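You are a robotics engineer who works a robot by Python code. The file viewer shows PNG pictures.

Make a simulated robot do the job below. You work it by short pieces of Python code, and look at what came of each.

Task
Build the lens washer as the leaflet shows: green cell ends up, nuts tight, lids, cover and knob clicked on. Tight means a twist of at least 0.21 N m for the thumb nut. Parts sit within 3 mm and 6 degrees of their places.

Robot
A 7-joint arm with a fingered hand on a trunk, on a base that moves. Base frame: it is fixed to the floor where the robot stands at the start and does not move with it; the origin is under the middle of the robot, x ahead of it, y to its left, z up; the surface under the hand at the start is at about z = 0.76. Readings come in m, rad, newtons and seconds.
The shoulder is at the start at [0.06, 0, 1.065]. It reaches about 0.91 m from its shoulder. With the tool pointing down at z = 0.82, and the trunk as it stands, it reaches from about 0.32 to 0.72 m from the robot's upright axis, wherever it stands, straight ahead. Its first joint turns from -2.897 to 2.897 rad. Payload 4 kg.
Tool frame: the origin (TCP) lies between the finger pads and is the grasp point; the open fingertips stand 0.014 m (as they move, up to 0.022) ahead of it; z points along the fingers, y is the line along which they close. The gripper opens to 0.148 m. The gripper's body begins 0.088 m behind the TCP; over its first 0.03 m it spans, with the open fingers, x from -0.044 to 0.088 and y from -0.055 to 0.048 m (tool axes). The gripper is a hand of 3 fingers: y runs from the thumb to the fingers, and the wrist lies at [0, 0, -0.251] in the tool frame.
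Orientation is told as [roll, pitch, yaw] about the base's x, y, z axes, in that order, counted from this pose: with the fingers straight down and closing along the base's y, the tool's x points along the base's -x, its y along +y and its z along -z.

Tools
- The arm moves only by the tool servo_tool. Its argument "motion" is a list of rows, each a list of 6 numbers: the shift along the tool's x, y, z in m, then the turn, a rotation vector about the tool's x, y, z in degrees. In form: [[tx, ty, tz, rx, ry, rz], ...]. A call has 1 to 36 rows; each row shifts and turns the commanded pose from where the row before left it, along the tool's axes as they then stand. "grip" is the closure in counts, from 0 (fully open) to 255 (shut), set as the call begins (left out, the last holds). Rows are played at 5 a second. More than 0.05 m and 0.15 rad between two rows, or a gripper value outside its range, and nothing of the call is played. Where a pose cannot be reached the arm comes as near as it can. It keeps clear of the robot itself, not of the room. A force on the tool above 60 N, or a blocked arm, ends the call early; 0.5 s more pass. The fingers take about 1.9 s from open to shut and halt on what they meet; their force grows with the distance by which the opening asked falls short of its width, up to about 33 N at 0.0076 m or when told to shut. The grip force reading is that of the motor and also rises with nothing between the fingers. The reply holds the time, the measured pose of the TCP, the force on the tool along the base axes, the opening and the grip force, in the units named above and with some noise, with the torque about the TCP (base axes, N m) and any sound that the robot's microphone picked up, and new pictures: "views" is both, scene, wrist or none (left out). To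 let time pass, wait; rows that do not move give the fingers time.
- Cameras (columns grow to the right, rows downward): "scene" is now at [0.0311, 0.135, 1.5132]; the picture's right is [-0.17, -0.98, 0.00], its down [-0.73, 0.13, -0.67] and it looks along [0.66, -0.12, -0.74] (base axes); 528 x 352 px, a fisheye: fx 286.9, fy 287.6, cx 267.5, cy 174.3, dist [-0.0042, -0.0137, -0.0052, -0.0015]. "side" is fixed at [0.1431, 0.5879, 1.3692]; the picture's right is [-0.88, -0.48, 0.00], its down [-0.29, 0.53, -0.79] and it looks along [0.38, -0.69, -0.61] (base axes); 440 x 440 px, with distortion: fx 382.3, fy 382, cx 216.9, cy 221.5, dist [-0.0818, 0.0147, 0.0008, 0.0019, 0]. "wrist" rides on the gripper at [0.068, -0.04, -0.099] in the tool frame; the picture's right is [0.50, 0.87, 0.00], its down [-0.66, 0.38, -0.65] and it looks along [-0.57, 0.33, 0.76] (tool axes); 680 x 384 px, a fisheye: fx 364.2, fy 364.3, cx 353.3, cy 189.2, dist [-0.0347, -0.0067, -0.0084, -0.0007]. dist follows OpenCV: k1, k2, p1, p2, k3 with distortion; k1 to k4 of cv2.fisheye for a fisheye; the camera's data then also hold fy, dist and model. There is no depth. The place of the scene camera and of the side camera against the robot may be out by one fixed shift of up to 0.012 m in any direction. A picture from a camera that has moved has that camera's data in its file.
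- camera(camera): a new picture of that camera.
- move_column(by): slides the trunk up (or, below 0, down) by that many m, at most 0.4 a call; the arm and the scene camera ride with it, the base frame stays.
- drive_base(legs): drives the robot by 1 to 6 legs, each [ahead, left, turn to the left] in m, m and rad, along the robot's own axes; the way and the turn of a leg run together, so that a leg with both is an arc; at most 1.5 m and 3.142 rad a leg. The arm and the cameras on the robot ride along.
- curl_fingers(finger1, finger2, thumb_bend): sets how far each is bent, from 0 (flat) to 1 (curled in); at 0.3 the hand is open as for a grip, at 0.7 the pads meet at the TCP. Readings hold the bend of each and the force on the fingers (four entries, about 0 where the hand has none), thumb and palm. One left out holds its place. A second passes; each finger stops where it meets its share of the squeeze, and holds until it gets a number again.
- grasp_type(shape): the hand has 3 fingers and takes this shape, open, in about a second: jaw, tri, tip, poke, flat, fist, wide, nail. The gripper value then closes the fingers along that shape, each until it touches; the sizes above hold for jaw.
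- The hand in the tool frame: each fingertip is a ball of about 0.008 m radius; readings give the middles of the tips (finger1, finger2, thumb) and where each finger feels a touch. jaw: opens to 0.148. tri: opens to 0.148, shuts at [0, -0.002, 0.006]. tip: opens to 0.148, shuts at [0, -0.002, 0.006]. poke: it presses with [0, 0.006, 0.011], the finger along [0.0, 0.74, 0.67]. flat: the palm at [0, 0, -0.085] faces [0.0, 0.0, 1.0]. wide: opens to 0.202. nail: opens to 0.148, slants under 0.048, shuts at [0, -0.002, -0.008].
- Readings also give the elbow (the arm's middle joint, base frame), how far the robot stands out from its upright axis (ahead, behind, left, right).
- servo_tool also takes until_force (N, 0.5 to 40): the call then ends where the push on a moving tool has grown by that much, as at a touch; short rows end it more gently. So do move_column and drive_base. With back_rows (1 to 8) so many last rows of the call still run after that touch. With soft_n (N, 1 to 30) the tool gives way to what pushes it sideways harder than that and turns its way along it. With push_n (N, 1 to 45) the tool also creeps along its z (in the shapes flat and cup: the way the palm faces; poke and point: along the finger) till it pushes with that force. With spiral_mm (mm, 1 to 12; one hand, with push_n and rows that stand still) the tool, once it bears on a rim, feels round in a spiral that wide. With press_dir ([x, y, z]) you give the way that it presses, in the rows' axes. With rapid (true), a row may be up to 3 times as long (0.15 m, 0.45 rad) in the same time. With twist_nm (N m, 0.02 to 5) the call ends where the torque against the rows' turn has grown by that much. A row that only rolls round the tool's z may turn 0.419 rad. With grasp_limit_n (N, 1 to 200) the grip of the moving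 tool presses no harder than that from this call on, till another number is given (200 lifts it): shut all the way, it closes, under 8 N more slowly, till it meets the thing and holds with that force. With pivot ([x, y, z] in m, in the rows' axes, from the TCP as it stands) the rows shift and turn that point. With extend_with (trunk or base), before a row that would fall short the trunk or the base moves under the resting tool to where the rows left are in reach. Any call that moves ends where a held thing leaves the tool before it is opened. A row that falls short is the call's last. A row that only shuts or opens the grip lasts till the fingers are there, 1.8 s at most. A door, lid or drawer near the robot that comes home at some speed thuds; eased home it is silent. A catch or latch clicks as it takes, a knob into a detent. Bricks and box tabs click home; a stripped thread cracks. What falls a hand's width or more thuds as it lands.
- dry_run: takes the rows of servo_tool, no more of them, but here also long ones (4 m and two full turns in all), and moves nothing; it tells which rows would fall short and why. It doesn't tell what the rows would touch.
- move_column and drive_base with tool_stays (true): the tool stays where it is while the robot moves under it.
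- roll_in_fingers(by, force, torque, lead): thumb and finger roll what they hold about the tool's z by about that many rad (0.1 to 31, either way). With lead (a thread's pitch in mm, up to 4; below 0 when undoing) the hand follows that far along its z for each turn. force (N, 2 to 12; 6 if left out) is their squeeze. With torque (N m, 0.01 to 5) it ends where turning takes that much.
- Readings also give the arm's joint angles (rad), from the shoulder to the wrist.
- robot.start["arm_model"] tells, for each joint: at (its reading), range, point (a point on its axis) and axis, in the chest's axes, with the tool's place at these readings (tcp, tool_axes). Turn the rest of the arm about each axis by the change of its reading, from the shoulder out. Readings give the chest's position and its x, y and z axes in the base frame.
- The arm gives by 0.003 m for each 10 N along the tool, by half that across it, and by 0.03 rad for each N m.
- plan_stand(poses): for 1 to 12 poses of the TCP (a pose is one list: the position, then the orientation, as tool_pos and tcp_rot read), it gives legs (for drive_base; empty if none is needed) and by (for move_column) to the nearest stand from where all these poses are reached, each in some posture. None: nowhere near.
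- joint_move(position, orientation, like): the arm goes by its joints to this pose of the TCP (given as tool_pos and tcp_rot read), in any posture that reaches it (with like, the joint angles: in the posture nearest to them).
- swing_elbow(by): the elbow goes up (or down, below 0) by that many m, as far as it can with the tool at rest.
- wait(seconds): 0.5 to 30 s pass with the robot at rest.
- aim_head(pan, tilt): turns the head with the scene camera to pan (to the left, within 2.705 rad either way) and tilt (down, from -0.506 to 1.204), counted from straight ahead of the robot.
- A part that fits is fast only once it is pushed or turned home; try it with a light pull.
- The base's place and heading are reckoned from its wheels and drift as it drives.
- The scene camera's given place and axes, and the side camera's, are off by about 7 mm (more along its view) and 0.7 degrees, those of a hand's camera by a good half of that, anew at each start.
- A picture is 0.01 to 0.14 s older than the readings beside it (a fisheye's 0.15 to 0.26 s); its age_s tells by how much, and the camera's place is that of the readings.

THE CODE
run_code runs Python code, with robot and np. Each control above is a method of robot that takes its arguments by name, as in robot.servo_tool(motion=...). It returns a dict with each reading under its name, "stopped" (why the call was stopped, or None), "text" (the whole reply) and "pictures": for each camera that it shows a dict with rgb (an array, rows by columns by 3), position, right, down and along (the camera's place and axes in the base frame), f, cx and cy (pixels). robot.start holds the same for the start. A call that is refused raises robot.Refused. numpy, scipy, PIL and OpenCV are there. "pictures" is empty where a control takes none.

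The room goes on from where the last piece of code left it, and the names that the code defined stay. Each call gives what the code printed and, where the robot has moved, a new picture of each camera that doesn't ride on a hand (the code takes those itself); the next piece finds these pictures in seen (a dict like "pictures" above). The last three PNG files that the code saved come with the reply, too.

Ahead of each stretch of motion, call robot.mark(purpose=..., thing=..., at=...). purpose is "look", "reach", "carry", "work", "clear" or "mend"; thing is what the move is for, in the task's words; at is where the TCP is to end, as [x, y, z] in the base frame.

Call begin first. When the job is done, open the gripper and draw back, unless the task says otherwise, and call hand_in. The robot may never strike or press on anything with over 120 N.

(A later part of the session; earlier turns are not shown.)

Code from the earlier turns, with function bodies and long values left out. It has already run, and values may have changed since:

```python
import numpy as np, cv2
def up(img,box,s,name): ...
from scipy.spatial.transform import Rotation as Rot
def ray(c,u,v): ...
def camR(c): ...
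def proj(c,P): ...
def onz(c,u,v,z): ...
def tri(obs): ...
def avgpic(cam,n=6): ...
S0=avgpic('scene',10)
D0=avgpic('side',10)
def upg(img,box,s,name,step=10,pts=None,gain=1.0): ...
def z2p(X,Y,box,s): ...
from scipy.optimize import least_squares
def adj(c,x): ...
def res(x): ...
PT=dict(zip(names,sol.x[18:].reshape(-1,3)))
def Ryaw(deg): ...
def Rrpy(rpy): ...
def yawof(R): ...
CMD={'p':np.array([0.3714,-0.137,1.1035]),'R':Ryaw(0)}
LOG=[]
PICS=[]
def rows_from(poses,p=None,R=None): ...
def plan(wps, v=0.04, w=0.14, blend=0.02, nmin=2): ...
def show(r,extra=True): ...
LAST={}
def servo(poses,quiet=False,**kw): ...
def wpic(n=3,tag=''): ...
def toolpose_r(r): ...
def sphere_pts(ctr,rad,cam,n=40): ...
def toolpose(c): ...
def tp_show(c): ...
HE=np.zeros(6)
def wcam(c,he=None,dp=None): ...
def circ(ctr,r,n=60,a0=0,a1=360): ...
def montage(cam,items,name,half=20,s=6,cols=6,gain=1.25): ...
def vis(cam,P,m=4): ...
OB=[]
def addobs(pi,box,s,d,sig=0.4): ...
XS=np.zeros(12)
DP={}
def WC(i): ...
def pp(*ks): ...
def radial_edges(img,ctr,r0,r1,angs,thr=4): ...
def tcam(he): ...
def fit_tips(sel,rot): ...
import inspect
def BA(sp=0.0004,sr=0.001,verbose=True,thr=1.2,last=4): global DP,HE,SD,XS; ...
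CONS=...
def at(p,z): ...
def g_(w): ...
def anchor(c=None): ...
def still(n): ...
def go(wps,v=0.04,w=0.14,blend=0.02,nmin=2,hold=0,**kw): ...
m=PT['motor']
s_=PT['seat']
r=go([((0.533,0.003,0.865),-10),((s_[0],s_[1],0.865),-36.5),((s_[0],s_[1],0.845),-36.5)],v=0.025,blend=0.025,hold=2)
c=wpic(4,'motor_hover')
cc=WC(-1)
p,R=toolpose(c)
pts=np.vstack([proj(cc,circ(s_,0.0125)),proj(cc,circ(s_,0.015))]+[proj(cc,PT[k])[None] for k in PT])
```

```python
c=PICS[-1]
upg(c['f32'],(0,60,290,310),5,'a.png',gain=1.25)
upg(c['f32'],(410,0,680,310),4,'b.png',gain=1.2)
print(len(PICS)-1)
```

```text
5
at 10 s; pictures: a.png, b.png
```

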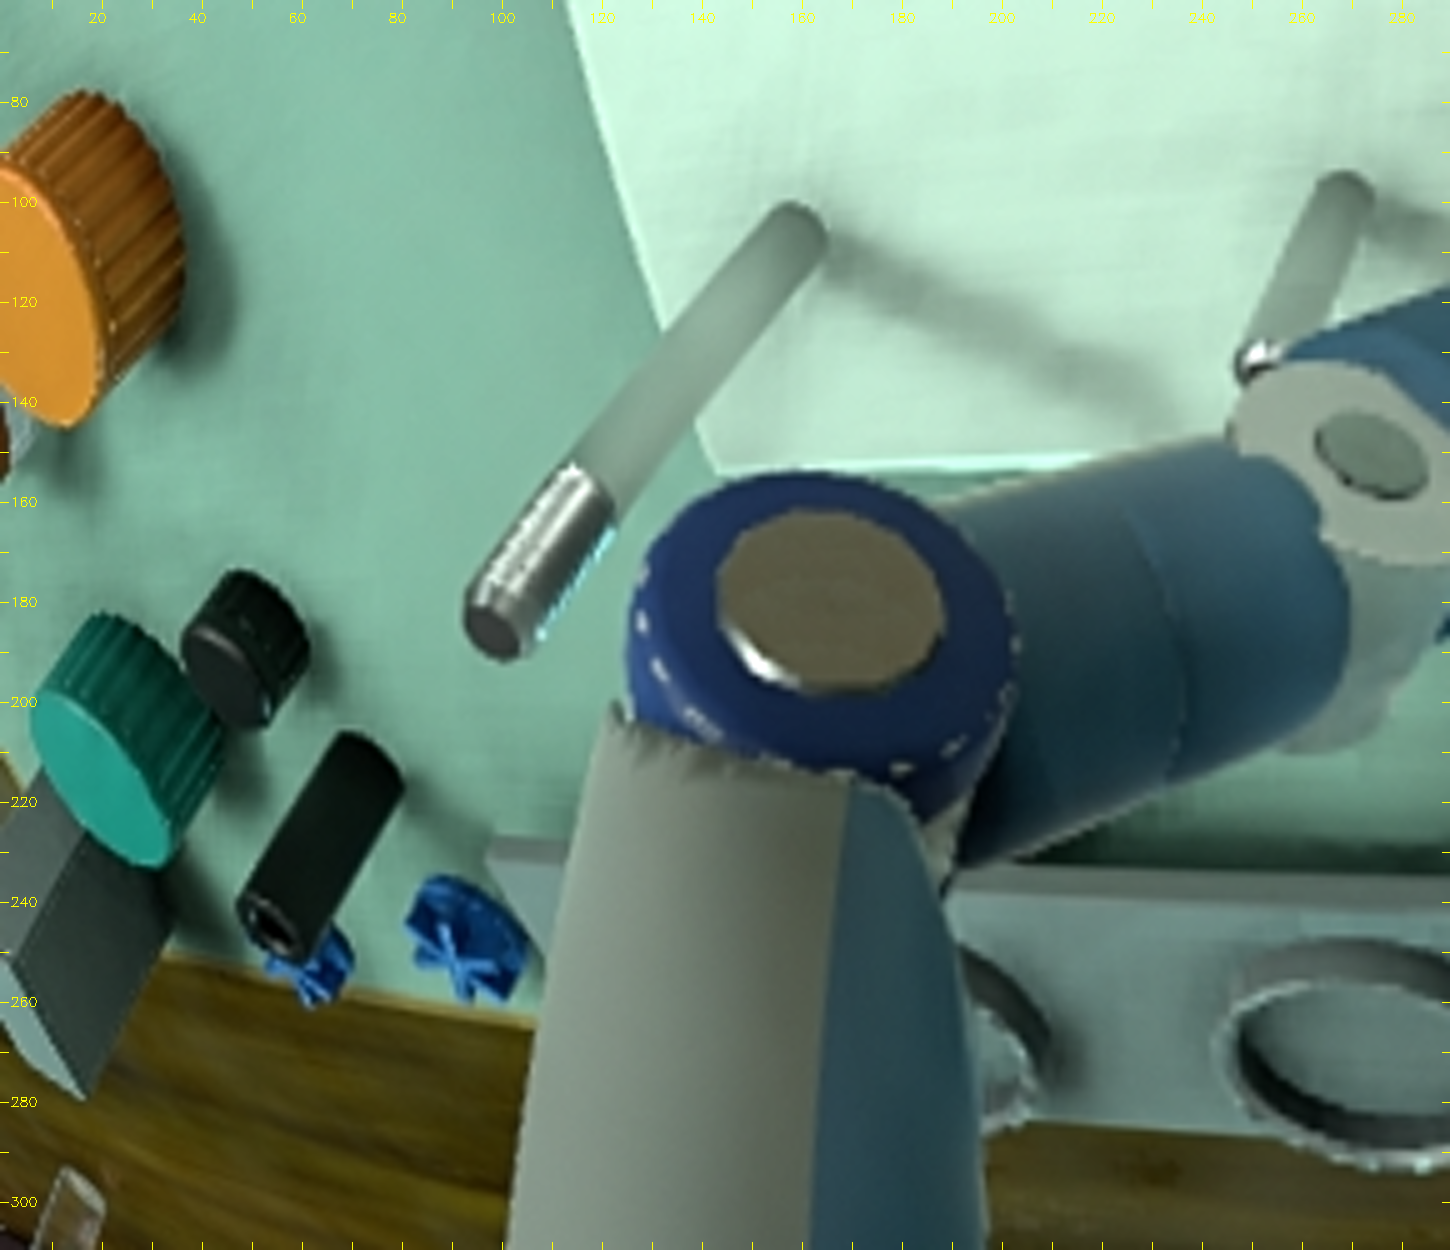

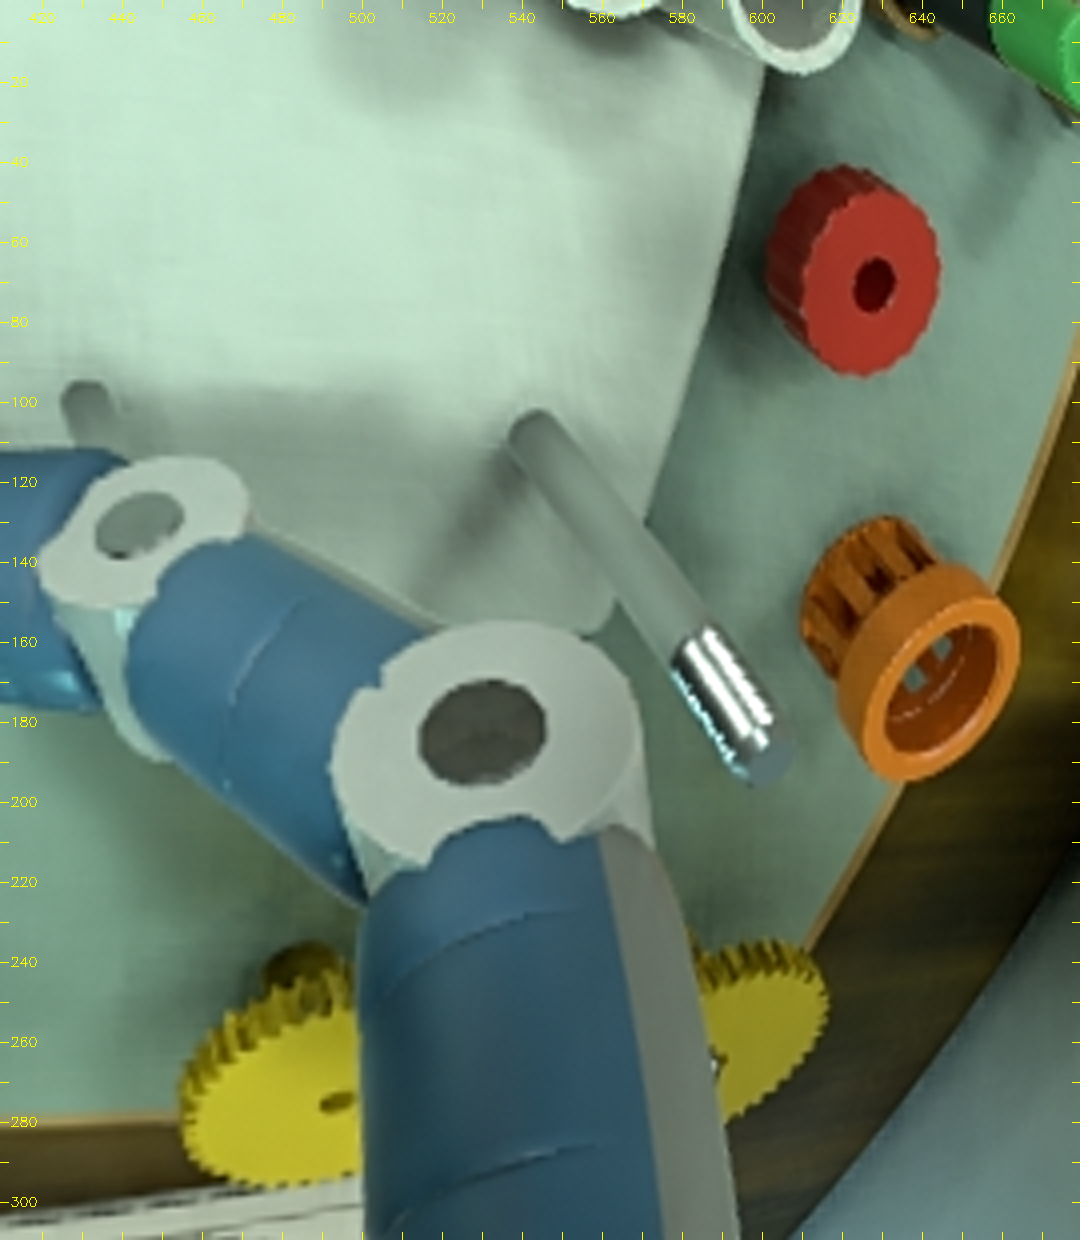

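```python
OB[:]=[o for o in OB if not(o[1] in('postLt','postRt'))]
addobs(5,(0,60),5,{'postRt':(492,632),'postRb':(795,236),'cBR':(717,473),'spA':(270,925),'impA':(453,955),'lidT':(100,782),'knob':(226,676),'cov2':(13,965),'cov3':(85,1098)})
addobs(5,(410,0),4,{'nutL':(874,285),'postLt':(771,760),'postLb':(536,437),'baskO':(941,689),'gearB':(337,1103)})
addobs(5,(270,50),6,{'seat':(475,338)})
addobs(3,(250,80),5,{'motor':(516,492)})
addobs(1,(420,0),5,{'postLt':(930,696)},0.7)
addobs('D',(70,155),6,{'postLt':(568,720),'postRt':(918,418)},0.6)
addobs(0,(140,0),3,{'postLt':(1107,625),'postRt':(818,414)},0.7)
UR=np.array([np.cos(np.radians(-30)),np.sin(np.radians(-30)),0]); UL=np.array([0.5,0.866,0])
src=inspect.getsource(BA) if False else None
def he_prior(h):
    a=h[:3]@UR; l=h[:3]@UL
    return np.r_[a/0.003,(l-0.0006)/0.0005,(h[2]-(0.005-(a+0.0032)*1.42))/0.0015,h[3:]/0.004]
def BA(sp=0.0004,sr=0.001,verbose=True,thr=1.3,last=4):
    global HE,XS,DP,SD
    cnt={}
    for o in OB: cnt[o[1]]=cnt.get(o[1],0)+1
    nm=[k for k in cnt if cnt[k]>=2]; ob=[o for o in OB if o[1] in nm]
    pis=sorted({o[0] for o in ob if not isinstance(o[0],str)})
    def cam_(k,he,xs,dp): return adj(S0,xs[:6]) if k=='S' else adj(D0,xs[6:]) if k=='D' else wcam(PICS[k],he,dp)
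    for k in nm:
        if k not in PT: PT[k]=tri([(cam_(o[0],HE,XS,DP.get(o[0])),o[2],o[3]) for o in ob if o[1]==k])[0]
    x0=np.r_[HE,XS,np.concatenate([DP.get(i,np.zeros(6)) for i in pis]),np.concatenate([PT[k] for k in nm])]
    off=18+6*len(pis); keys=['S','D']+pis
    grp={k:[o for o in ob if o[0]==k] for k in keys}
    gi={k:np.array([nm.index(o[1]) for o in grp[k]]) for k in keys}; guv={k:np.array([o[2:5] for o in grp[k]]) for k in keys}
    sig=np.array([np.r_[[sp]*3,[sr]*3]*PICS[i].get('loose',1) for i in pis])
    def f(x):
        P=x[off:].reshape(-1,3); r=[]
        for j,k in enumerate(keys):
            c=cam_(k,x[:6],x[6:18],x[6+6*j:12+6*j] if j>=2 else None)
            r.append(((proj(c,P[gi[k]])-guv[k][:,:2])/guv[k][:,2:]).ravel())
        r.append(he_prior(x[:6])); r.append(x[6:18]/np.r_[[0.007]*3,[0.008]*3,[0.007]*3,[0.008]*3])
        r.append((x[18:off].reshape(-1,6)/sig).ravel())
        d=dict(zip(nm,P))
        for g in CONS: r.append(np.atleast_1d(g(d)))
        return np.concatenate(r)
    s=least_squares(f,x0,loss='soft_l1',f_scale=1.5,x_scale=0.002,max_nfev=25)
    HE=s.x[:6]; XS=s.x[6:18]; DP={k:s.x[18+6*j:24+6*j] for j,k in enumerate(pis)}
    for k,p in zip(nm,s.x[off:].reshape(-1,3)): PT[k]=p
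    C=np.linalg.inv(s.jac.T@s.jac); sd=np.sqrt(np.diag(C))
    SD=dict(zip(nm,sd[off:].reshape(-1,3)))
    if verbose:
        print('HE mm',np.round(HE[:3]*1e3,2),'deg',np.round(np.degrees(HE[3:]),2),'sd',np.round(sd[:3]*1e3,2),np.round(np.degrees(sd[3:6]),2),'rms',np.sqrt(np.mean(s.fun**2)).round(2))
        for k in pis[-last:]: print(' pic',k,PICS[k]['tag'],np.round(DP[k][:3]*1e3,2),np.round(np.degrees(DP[k][3:]),2))
        for o in ob:
            e=proj(cam_(o[0],HE,XS,DP.get(o[0])),PT[o[1]])-o[2:4]
            if np.abs(e).max()>thr: print('  res',o[0],o[1],np.round(e,1))
BA(last=6)
pp('motor','seat','axLt','axRt','L','postLt','postRt','gearA','gearB','spA','impA','nutL','deckhR')
def TP(i):
    i=i%len(PICS); p,R=toolpose(PICS[i]); d=DP.get(i)
    if d is not None: p=p+d[:3]; R=Rot.from_rotvec(d[3:]).as_matrix()@R
    return p,R
cc=WC(5); p,R=TP(5)
u,v=z2p(490,827,(270,50),6)
for z in (-0.002,-0.004,-0.006,-0.008):
    q=onz(cc,u,v,p[2]-z); print(z,np.round(R.T@(q-p),4),q)
top=onz(cc,u,v,p[2]+0.006)
pts=np.vstack([proj(cc,circ(top,0.0112)),proj(cc,circ(top-[0,0,0.031],0.012)),proj(cc,circ(top-[0,0,0.011],0.012)),proj(cc,circ(PT['seat'],0.0125))])
upg(PICS[5]['f32'],(270,50,440,230),6,'b.png',gain=1.1,pts=pts)
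```

```text
HE mm [-0.39  1.05  1.97] deg [-0.17 -0.31 -0.07] sd [1.06 0.72 2.13] [0.09 0.1  0.13] rms 0.56
 pic 0 start [0.15 0.22 0.13] [ 0.04 -0.01  0.02]
 pic 1 motor_hi [-0.4  -0.75  0.69] [-0.08  0.02 -0.25]
 pic 2 motor_lo [-0.47  0.08  0.04] [-0.01  0.01 -0.03]
 pic 3 motor_at [ 0.09 -0.25 -0.01] [0. 0. 0.]
 pic 5 motor_hover [ 0.2   0.07 -0.32] [-0.01 -0.01  0.05]
  res 5 impA [0.6 1.5]
motor [0.5313 0.0018 0.7998] [1.1 0.6 2.2]
seat [0.4743 0.0918 0.7998] [1.1 0.6 2. ]
axLt [0.4779 0.1284 0.8234] [1.1 0.8 2.1]
axRt [0.4696 0.0549 0.8233] [1.1 0.7 2.1]
L [0.4118 0.1298 0.792 ] [1.2 0.9 2.1]
postLt [0.485  0.1888 0.8543] [1.1 0.8 2.1]
postRt [ 0.4632 -0.0044  0.8542] [1.1 0.7 2.1]
gearA [0.6185 0.2633 0.8025] [1.5 1.1 2.2]
gearB [0.6097 0.1781 0.8025] [1.4 0.8 2.2]
spA [ 0.5494 -0.165   0.8095] [1.2 0.8 2.2]
impA [ 0.5911 -0.1653  0.7806] [1.4 1.1 2.4]
nutL [0.4637 0.2493 0.785 ] [1.2 1.  2.2]
deckhR [ 0.5847 -0.1088  0.7884] [1.2 0.7 2.2]
-0.002 [-0.0035  0.0021 -0.002 ] [0.48182738 0.09257422 0.84536024]
-0.004 [-0.002   0.0013 -0.004 ] [0.48010951 0.09278781 0.84736024]
-0.006 [-0.0005  0.0004 -0.006 ] [0.47839163 0.09300139 0.84936024]
-0.008 [ 0.001  -0.0005 -0.008 ] [0.47667376 0.09321497 0.85136024]
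at 10 s; pictures: b.png
```

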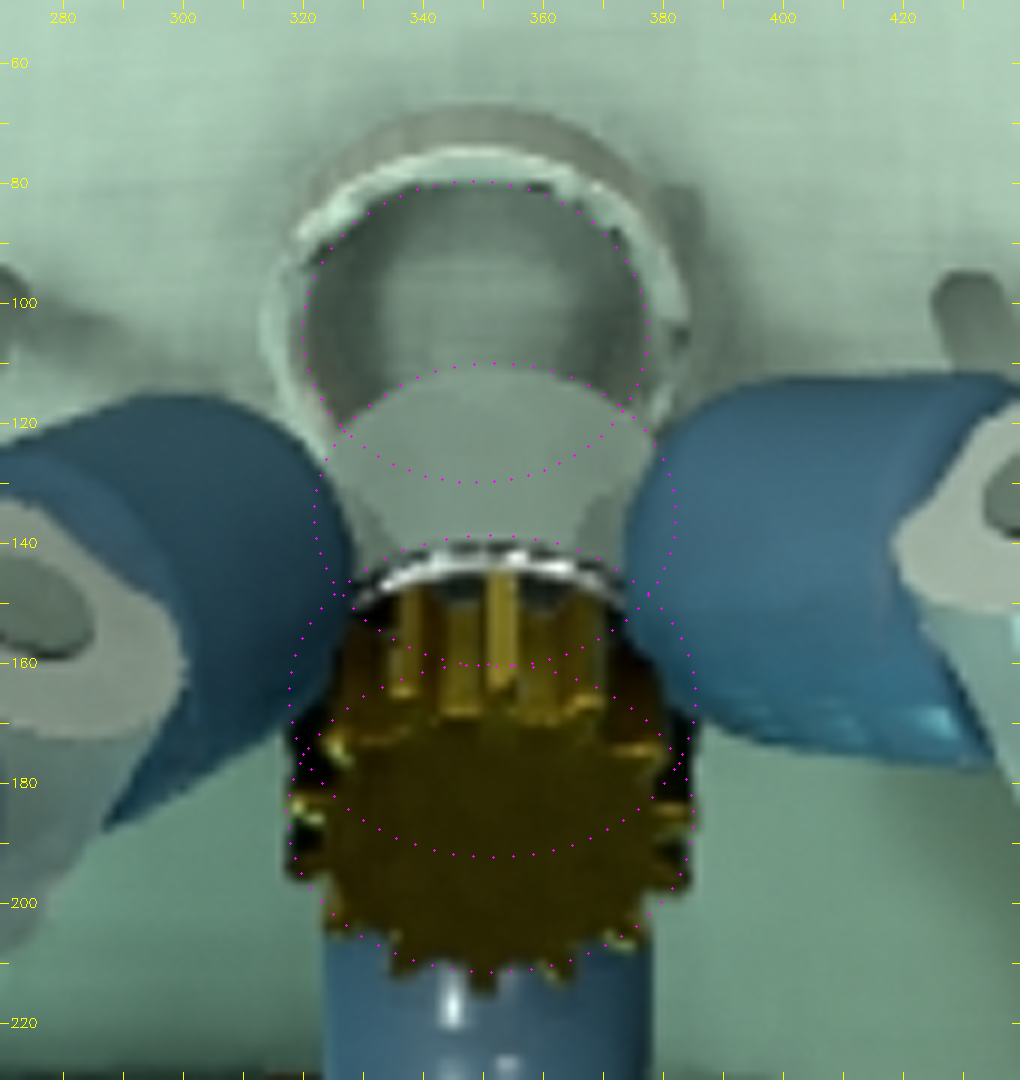

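```python
anchor()
tgt=CMD['p']+[-0.0047,-0.0011,-0.016]
r=go([(tgt,-36.5)],v=0.006,hold=2)
c=wpic(3,'motor_low'); tp_show(c)
cc=WC(-1); p,R=toolpose(c)
pts=np.vstack([proj(cc,circ(PT['seat'],0.0125)),proj(cc,circ(PT['seat'],0.0155))])
upg(c['f32'],(270,70,440,230),6,'b.png',gain=1.1,pts=pts)
```

```text
t 11.1 pos [0.4722, 0.0911, 0.8285] rot [0.1, 0.2, -36.3] F [0.1, -0.1, -0.8] T [0.0, -0.01, 0.0] w 0.0237 ff 14.1 stop None
   | mean force: [0.02, -0.29, -0.14]
   | touch: [[0.0112, 0.0045, 0.0049], [-0.0088, 0.0049, 0.0042], [0.0001, -0.0133, 0.0047]]
   | joints allow a turn about the tool's z of: [4.712, -3.142]
   tips [[0.0164, 0.0083, 0.0048], [-0.0139, 0.0069, 0.0039], [0.0001, -0.0186, 0.0046]] ffs [12.2, 9.7, 0.0, 0.1, 12.9, 0.0] j7 -0.909
tool(cam) [0.4721 0.0909 0.8289] [  0.24   0.09 -36.23] cmd [0.4728 0.0918 0.8277] -36.5
at 11 s; pictures: scene, side, b.png
```

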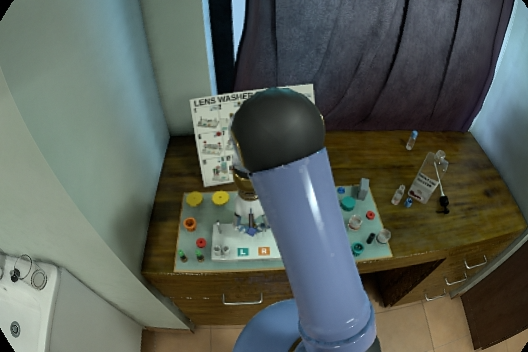

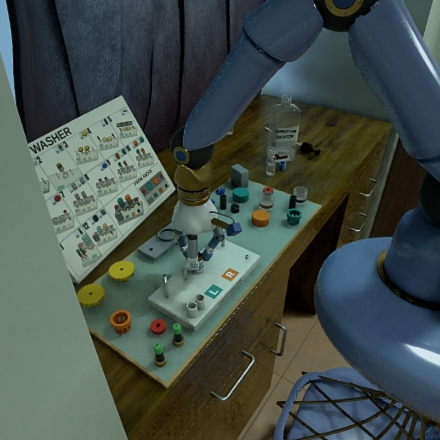

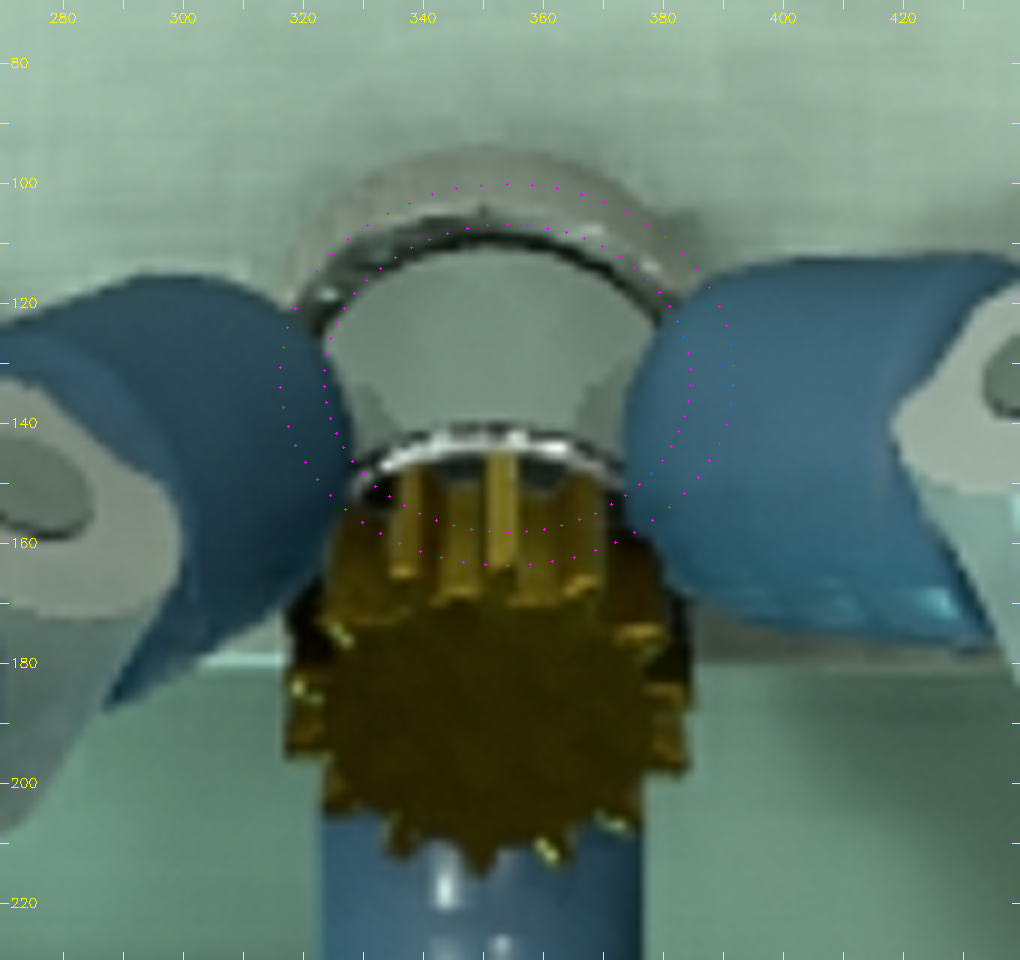

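```python
p0=CMD['p'].copy(); R_=CMD['R'].copy()
def line(d,n): return [(CMD['p']+np.array(d)*(k+1)/n,CMD['R'].copy()) for k in range(n)]
r=servo(line([0,0,-0.015],7),until_force=5)
c=wpic(3,'motor_in'); tp_show(c)
upg(c['f32'],(270,70,440,230),6,'b.png',gain=1.1)
```

```text
t 12.6 pos [0.4727, 0.0895, 0.8241] rot [0.1, 0.2, -36.3] F [0.1, 0.2, -0.3] T [0.0, 0.01, 0.0] w 0.0237 ff 18.9 stop stopped in row 5: the force on the tool changed by as much as was asked; the commanded pose now lies on the row's line, as far along as the tool got
   | touch: [[0.012, 0.0049, 0.005], [-0.0091, 0.0049, 0.0039], [0.0008, -0.013, 0.0044]]
   | joints allow a turn about the tool's z of: [4.712, -3.142]
   | stopped in row 5: the force on the tool changed by as much as was asked; the commanded pose now lies on the row's line, as far along as the tool got
   tips [[0.0166, 0.0077, 0.0047], [-0.0142, 0.0066, 0.0052], [-0.0002, -0.0175, 0.0051]] ffs [17.1, 13.1, 0.0, 0.0, 17.8, 0.0] j7 -0.911
tool(cam) [0.4731 0.0918 0.8238] [  0.11   0.07 -36.18] cmd [0.4727 0.0895 0.8241] -36.33
at 13 s; pictures: scene, side, b.png
```

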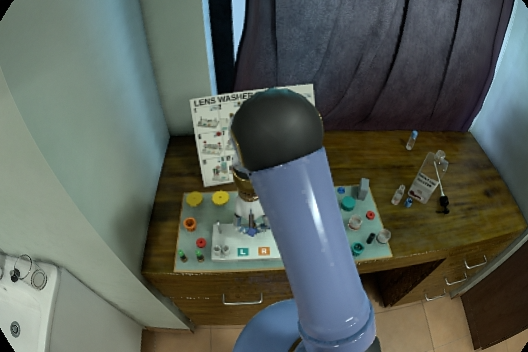

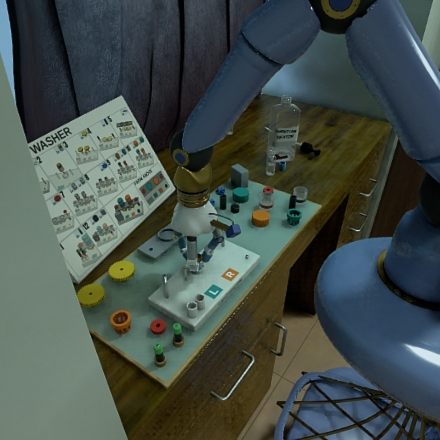

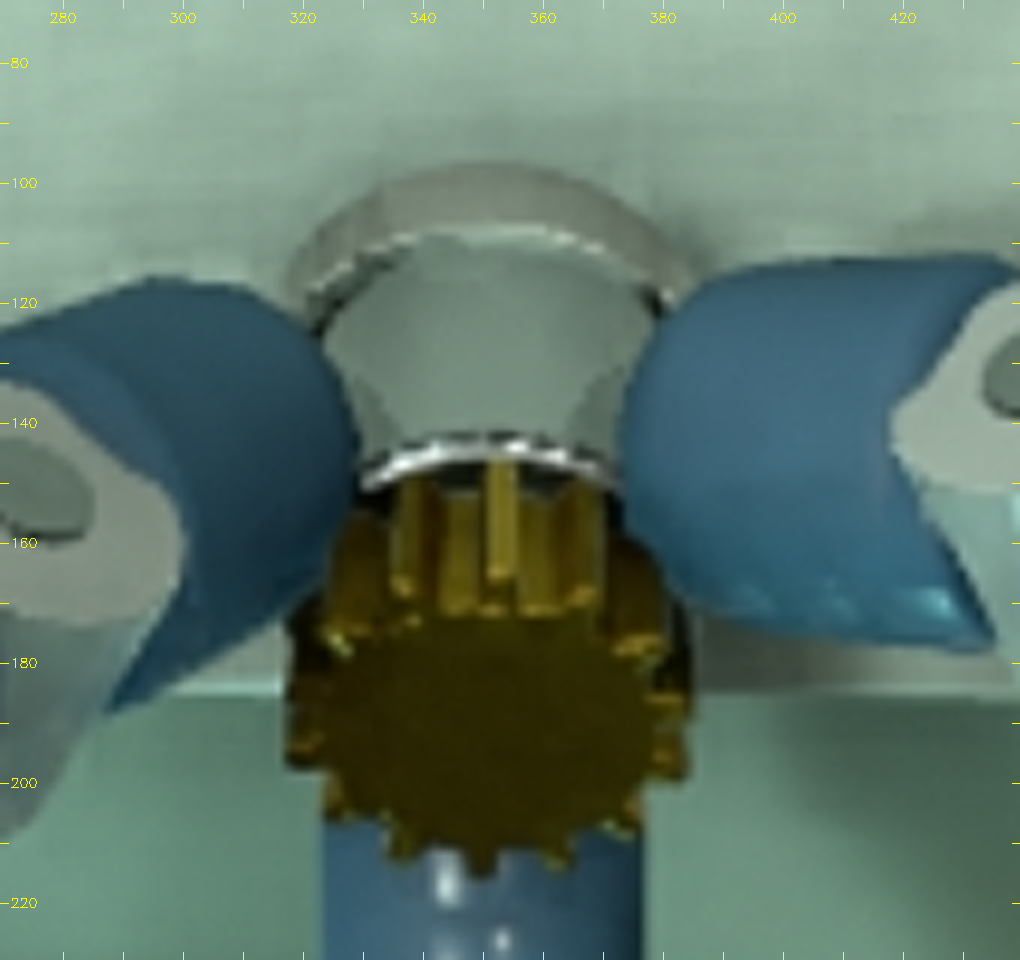

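```python
import re
def servo(poses,quiet=False,**kw):
    rows=rows_from(poses); p_prev,R_prev=CMD['p'].copy(),CMD['R'].copy()
    r=robot.servo_tool(motion=rows,**kw)
    CMD['p'],CMD['R']=poses[-1][0].copy(),poses[-1][1].copy()
    LAST['r']=r; LOG.append(r); pm=np.array(r['tool_pos'])
    if r['stopped']:
        mt=re.search(r'row (\d+)',r['stopped'])
        if mt and 'lies on the row' in r['stopped'] and not any(k in kw for k in('push_n','soft_n','back_rows')):
            k=int(mt.group(1))-1; a=poses[k-1][0] if k>0 else p_prev; b=poses[k][0]; d=b-a
            CMD['p']=a+d*((pm-a)@d)/(d@d) if d@d>1e-10 else a.copy(); CMD['R']=poses[k][1].copy()
            if Rot.from_matrix(poses[k][1].T@(poses[k-1][1] if k>0 else R_prev)).magnitude()>1e-3: CMD['R']=Rrpy(r['tcp_rot'])
        else: CMD['p']=pm; CMD['R']=Rrpy(r['tcp_rot'])
    elif 'push_n' in kw or 'soft_n' in kw: CMD['p']=pm
    if not quiet: show(r)
    return r
def show(r,extra=True):
    print('t',r['clock'],'pos',r['tool_pos'],'rot',np.round(np.degrees(r['tcp_rot']),1).tolist(),'F',r['force'],'T',r['torque'],'w',r['gripper_width'],'ff',r['finger_force'])
    known=('clock','tool_pos','tcp_rot','force:','torque:','gripper_width','finger_force','shape','bend','joint angles','elbow','trunk','robot x','stands out','chest','head pan','finger forces','fingertips','joints allow')
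    for l in r['text'].split('\n'):
        if not l.startswith(known): print('   |',l)
    if extra: print('   tips',r['fingertips'],'ffs',r['finger forces'],'j7',r['joint angles'][6])
CMD['p']=np.array([p0[0],p0[1],0.824]); CMD['R']=R_.copy()
robot.mark(purpose='work',thing='motor',at=[0.474,0.0917,0.817])
r=servo(line([0.0012,-0.0001,0.0],1))
r=servo(still(5),push_n=10,spiral_mm=3)
c=wpic(3,'motor_in2'); tp_show(c)
upg(c['f32'],(270,70,440,230),6,'b.png',gain=1.1)
```

```text
t 13.1 pos [0.4741, 0.0893, 0.8231] rot [0.1, 0.2, -36.3] F [-0.4, 0.7, -0.4] T [-0.01, 0.03, 0.03] w 0.0237 ff 14.0
   | touch: [[0.0108, 0.0044, 0.0039], [-0.011, 0.0053, 0.005], [0.0007, -0.013, 0.005]]
   tips [[0.0157, 0.0075, 0.0051], [-0.0142, 0.0066, 0.0052], [-0.0003, -0.0185, 0.0049]] ffs [12.9, 9.1, 0.1, 0.0, 13.9, 0.0] j7 -0.911
t 30.8 pos [0.4755, 0.0911, 0.8142] rot [0.1, 0.2, -36.3] F [-0.2, -0.9, 6.3] T [0.0, 0.02, 0.04] w 0.0242 ff 19.5
   | mean force: [0.04, -0.27, 4.63]
   | touch: [[0.0116, 0.0038, 0.0035], [-0.0104, 0.0051, 0.0038], [0.0013, -0.0128, 0.0037]]
   | the tool went since the first touch: [0.0009, 0.001, -0.0006]
   tips [[0.0139, 0.0071, 0.0044], [-0.0139, 0.007, 0.0036], [0.0004, -0.0172, 0.0041]] ffs [20.6, 12.0, 0.1, 0.0, 20.7, 0.0] j7 -0.899
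tool(cam) [0.475  0.0918 0.8137] [  0.19   0.13 -36.33] cmd [0.4755 0.0911 0.8142] -36.5
at 31 s; pictures: scene, side, b.png
```

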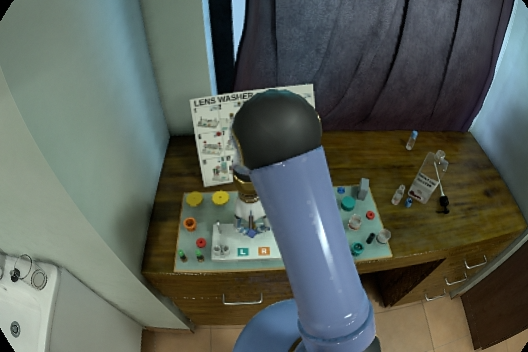

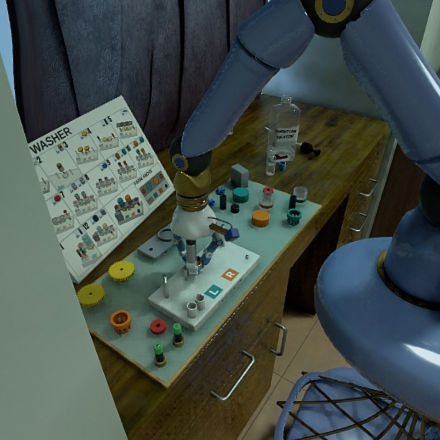

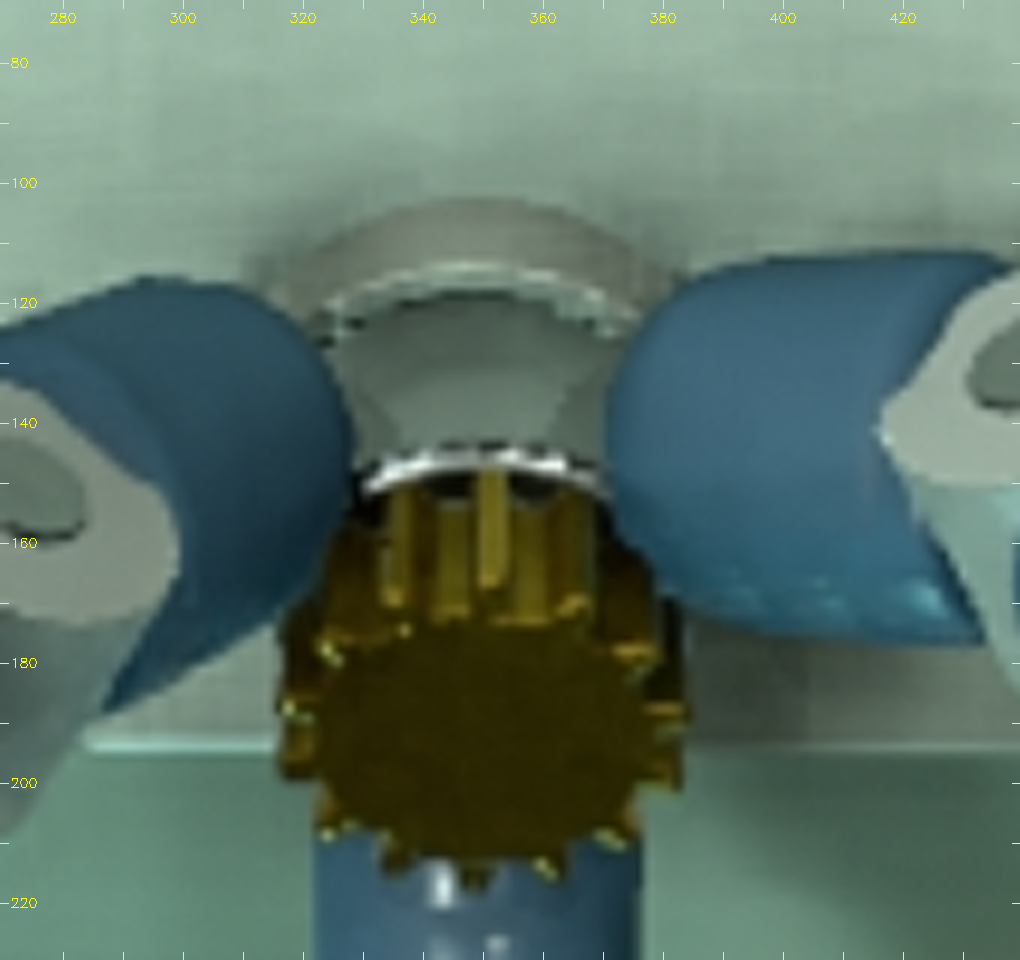

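```python
anchor()
def release(w,dz,n=4,hold=2,v=0.02,yaw=None):
    p=CMD['p'].copy(); y=yawof(CMD['R']) if yaw is None else yaw
    ps=still(hold)+plan([(p+[0,0,dz],y)],v=v)
    return servo(ps,grip=g_(w))
robot.mark(purpose='clear',thing='motor',at=[0.475,0.0918,0.85])
r=release(0.034,0.035,hold=3)
g=PT['gearB']
robot.mark(purpose='reach',thing='gear',at=[float(g[0]),float(g[1]),0.802])
r=go([((0.50,0.10,0.885),-25),((g[0],g[1],0.875),13.5),((g[0],g[1],0.845),13.5)],v=0.035,blend=0.03,hold=2,grip=g_(0.070))
c=wpic(4,'gearB_hover'); tp_show(c)
cc=WC(-1)
pts=np.vstack([proj(cc,circ(g,0.028)),proj(cc,circ(g,0.003,12))]+[proj(cc,PT[k])[None] for k in PT])
upg(c['f32'],(0,0,680,384),2,'a.png',gain=1.2,pts=pts,step=20)
upg(c['f32'],(260,30,440,200),6,'b.png',gain=1.2,pts=pts)
upg(seen['side']['rgb'],(150,220,260,320),8,'c.png',gain=1.3)
```

```text
t 33.6 pos [0.4753, 0.0924, 0.8454] rot [0.1, 0.2, -36.3] F [-0.1, 0.0, 0.8] T [0.0, 0.03, 0.0] w 0.0346 ff 0.1
   tips [[0.0219, 0.0124, 0.0055], [-0.0207, 0.0124, 0.0056], [0.0003, -0.0262, 0.0059]] ffs [0.0, 0.0, 0.0, 0.1, 0.1, 0.0] j7 -0.876
t 35.9 pos [0.6114, 0.176, 0.8435] rot [0.1, 0.2, 13.3] F [-0.2, -0.7, -0.2] T [0.01, -0.01, -0.03] w 0.0698 ff 0.1
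   | mean force: [0.45, 0.02, 0.04]
   tips [[0.0368, 0.0211, 0.0058], [-0.0375, 0.0214, 0.0062], [0.0001, -0.0436, 0.0058]] ffs [0.0, 0.1, 0.0, 0.1, 0.0, 0.0] j7 -1.487
tool(cam) [0.6104 0.1773 0.8441] [ 0.12  0.17 13.43] cmd [0.6097 0.1781 0.845 ] 13.5
at 36 s; pictures: scene, side, a.png, b.png, c.png
```

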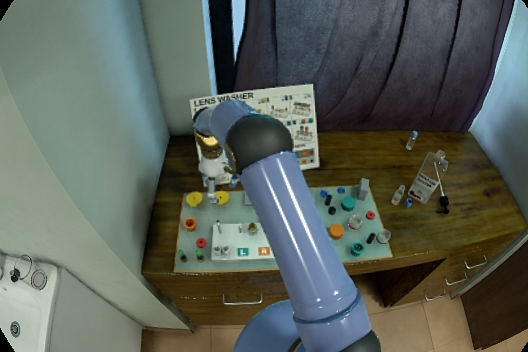

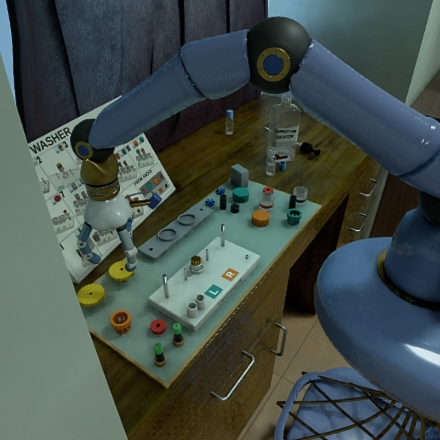

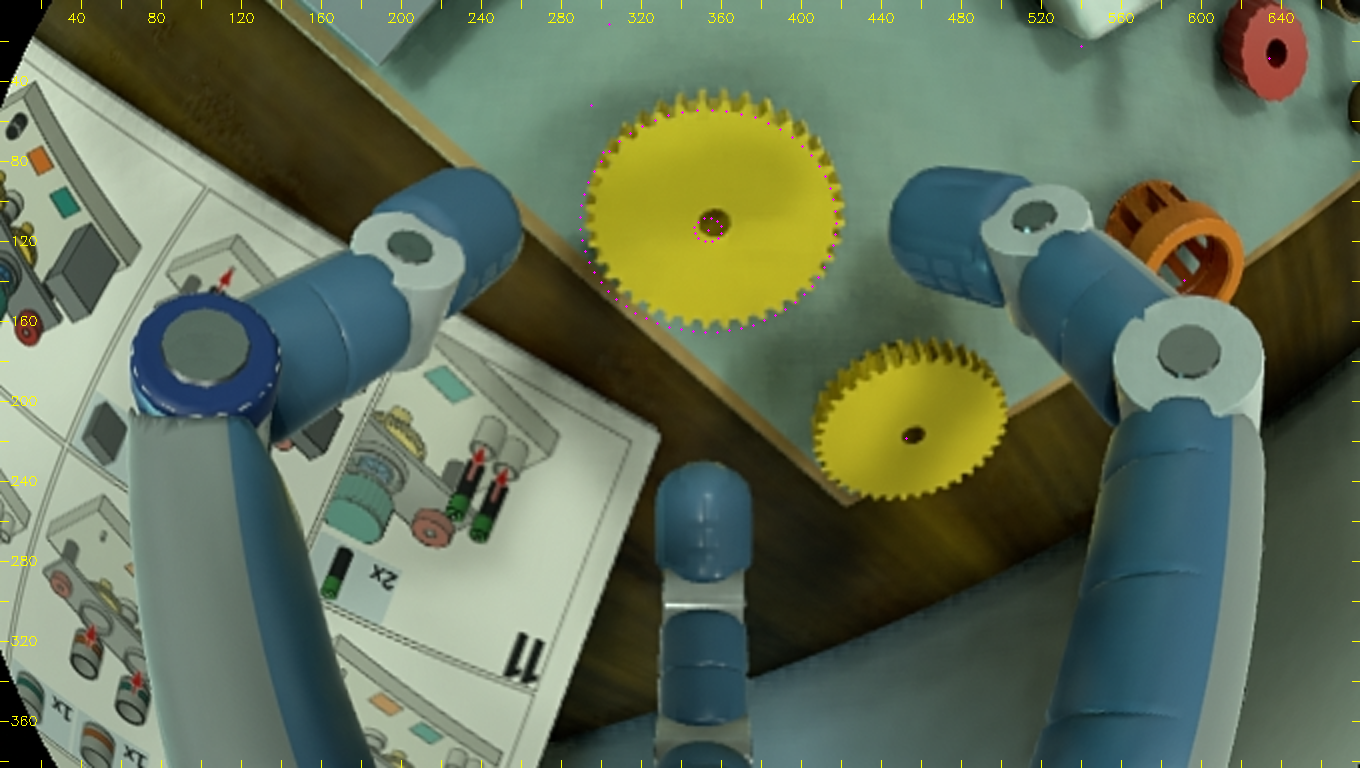

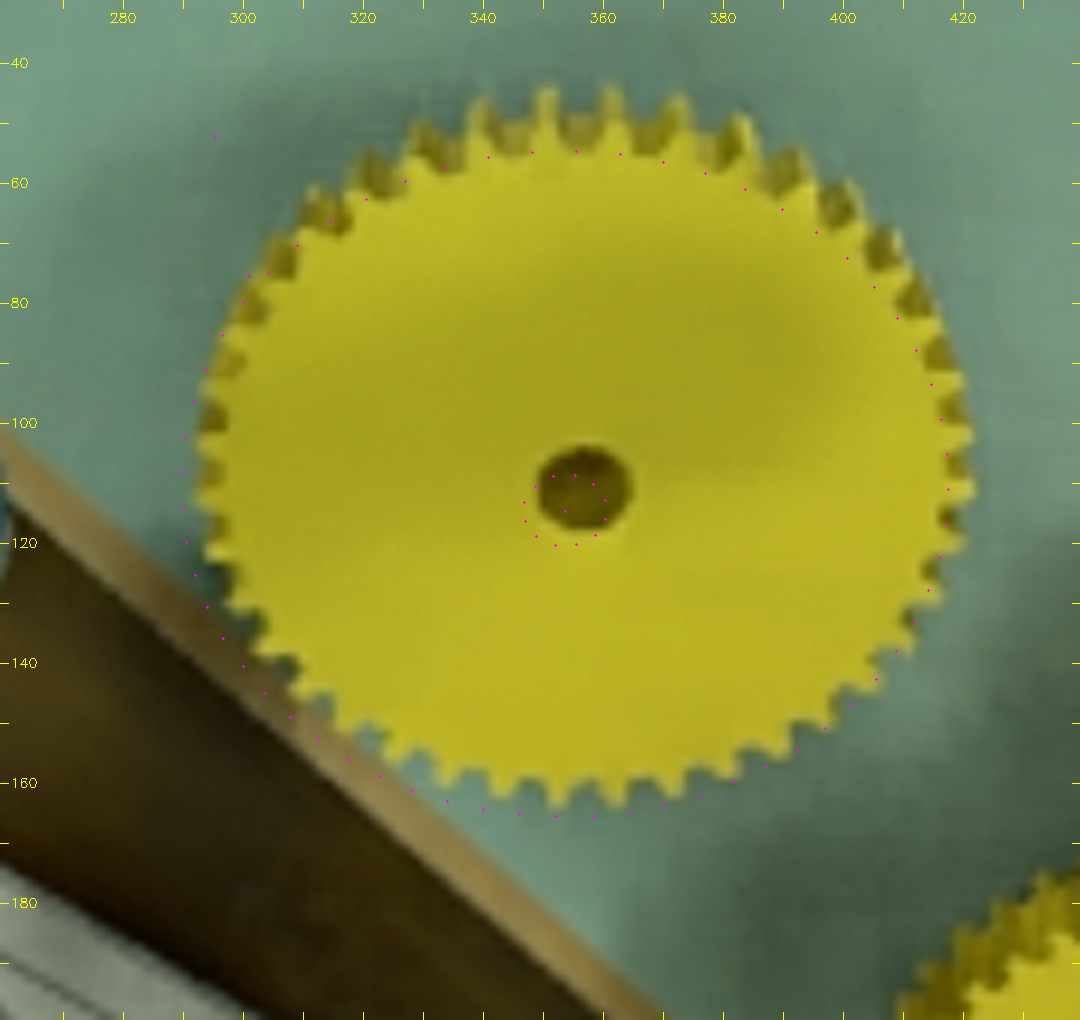

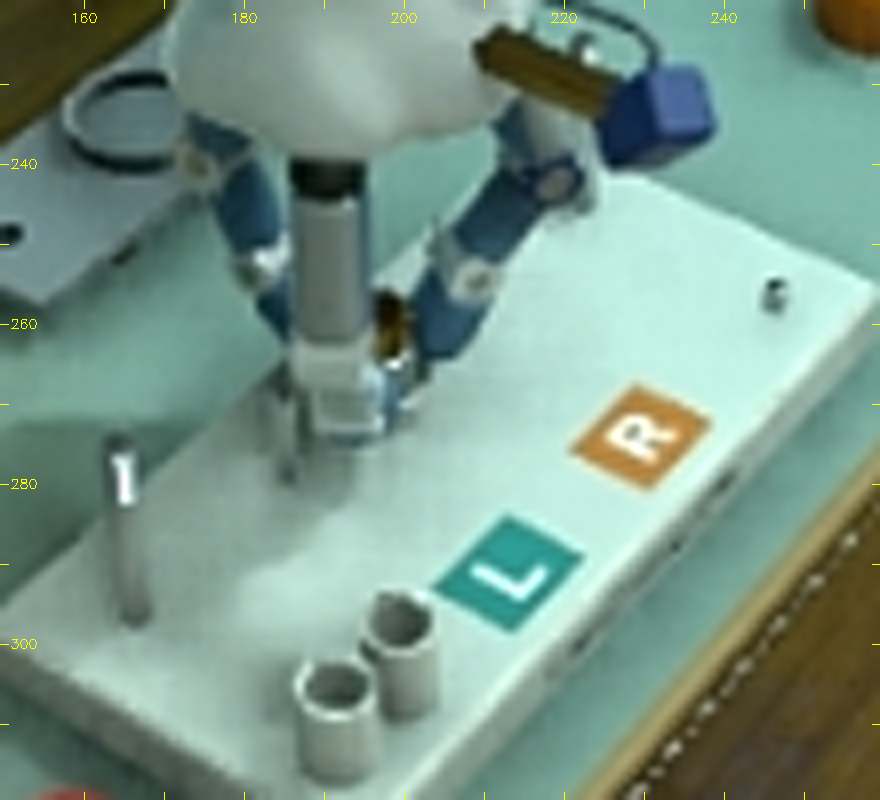

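```python
i=len(PICS)-1
addobs(i,(260,30),6,{'gearB':(585,488)},0.3)
addobs(i,(0,0),2,{'gearA':(913,435),'nutL':(1277,53)},0.5)
addobs(6,(270,70),6,{'seat':(483,393)},0.8)
BA(sp=0.0007,sr=0.0025,last=8)
pp('motor','seat','axLt','axRt','L','postLt','postRt','gearA','gearB','spA','impA','nutL','deckhR')
upg(seen['side']['rgb'],(150,220,260,320),8,'c.png',gain=1.3)
```

```text
HE mm [0.02 0.51 1.05] deg [-0.05 -0.27 -0.07] sd [1.01 0.7  2.08] [0.11 0.14 0.15] rms 0.54
 pic 0 start [0.31 0.53 0.12] [0.13 0.01 0.06]
 pic 1 motor_hi [-0.76 -0.65  0.94] [-0.09  0.07 -0.25]
 pic 2 motor_lo [-1.08 -0.    0.52] [-0.02  0.04 -0.05]
 pic 3 motor_at [-0.07 -0.21 -0.12] [ 0. -0.  0.]
 pic 5 motor_hover [ 0.08 -0.79 -0.05] [-0.02 -0.06  0.07]
 pic 6 motor_low [-0.18  0.62 -0.16] [0.01 0.   0.  ]
 pic 9 gearB_hover [ 0.97  0.01 -0.5 ] [-0.04 -0.1  -0.  ]
  res 5 impA [0.5 1.4]
motor [5.298e-01 8.000e-04 8.016e-01] [1.3 0.8 2.3]
seat [0.4729 0.0906 0.8015] [1.1 0.7 2.1]
axLt [0.4766 0.127  0.825 ] [1.1 0.9 2.2]
axRt [0.4683 0.0539 0.8249] [1.1 0.7 2.2]
L [0.4107 0.1284 0.7936] [1.2 1.  2.2]
postLt [0.4836 0.1872 0.8556] [1.1 0.8 2.1]
postRt [ 0.4621 -0.0054  0.8556] [1.2 0.8 2.1]
gearA [0.6165 0.2615 0.804 ] [1.3 1.1 2.3]
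gearB [0.6076 0.1765 0.804 ] [1.2 0.9 2.3]
spA [ 0.5479 -0.1655  0.8113] [1.4 1.  2.3]
impA [ 0.5895 -0.166   0.7824] [1.6 1.3 2.5]
nutL [0.4622 0.2471 0.787 ] [1.1 1.  2.2]
deckhR [ 0.5831 -0.1096  0.7901] [1.4 0.9 2.3]
at 36 s; pictures: c.png
```

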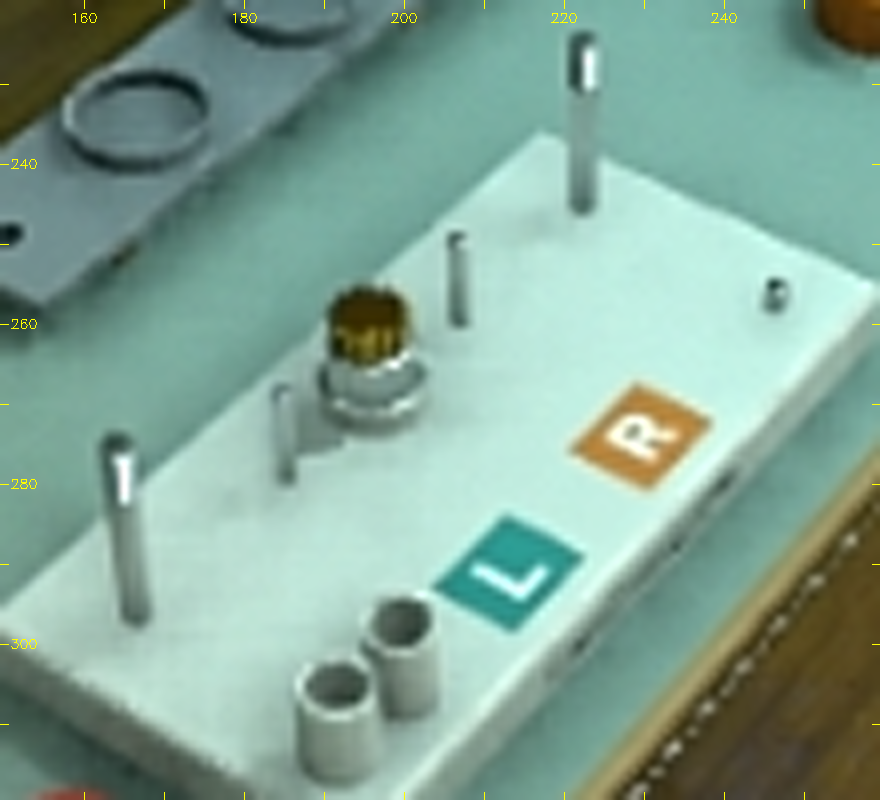

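```python
def anchor(i=-1): CMD['p']=TP(i)[0].copy()
def WC(i):
    i=i%len(PICS); return wcam(PICS[i],None,DP.get(i))
anchor(); g=PT['gearB']
r=go([((g[0],g[1],0.825),13.5),((g[0],g[1],g[2]+0.0005),13.5)],v=0.012,blend=0.01,hold=1)
c1=wpic(2,'gearB_at'); tp_show(c1)
r=servo(still(3),grip=g_(0.040),grasp_limit_n=14)
c=wpic(3,'gearB_grip'); tp_show(c)
for k,nm in ((-2,'a.png'),(-1,'b.png')):
    cc=WC(k); p,R=TP(k)
    pts=np.vstack([proj(cc,circ(g,0.0284)),proj(cc,at(p,g[2]))[None]])
    upg(PICS[k]['f32'],(200,70,500,300),4,nm,gain=1.2,pts=pts)
```

```text
t 37.2 pos [0.6074, 0.177, 0.8029] rot [0.1, 0.2, 13.3] F [0.4, -1.0, 0.1] T [0.02, -0.02, 0.01] w 0.0698 ff 0.1
   tips [[0.0368, 0.0211, 0.0058], [-0.0375, 0.0214, 0.0062], [0.0001, -0.0436, 0.0058]] ffs [0.1, 0.0, 0.0, 0.0, 0.0, 0.0] j7 -1.478
tool(cam) [0.6062 0.1774 0.8029] [ 0.07  0.22 13.39] cmd [0.6076 0.1765 0.8045] 13.5
t 38.6 pos [0.6074, 0.1769, 0.8033] rot [0.1, 0.2, 13.3] F [-0.1, -1.2, 0.1] T [-0.01, -0.03, 0.0] w 0.0494 ff 13.9
   | mean force: [-0.1, -0.23, 0.12]
   | touch: [[0.0218, 0.0137, 0.0051], [-0.0223, 0.0129, 0.0045], [-0.0007, -0.0261, 0.0048]]
   tips [[0.027, 0.015, 0.0046], [-0.0268, 0.016, 0.0051], [-0.0007, -0.0309, 0.0052]] ffs [10.6, 12.7, 0.0, 0.0, 12.6, 0.0] j7 -1.478
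tool(cam) [0.6062 0.1773 0.8033] [ 0.07  0.18 13.39] cmd [0.6076 0.1765 0.8045] 13.5
at 39 s; pictures: scene, side, a.png, b.png
```

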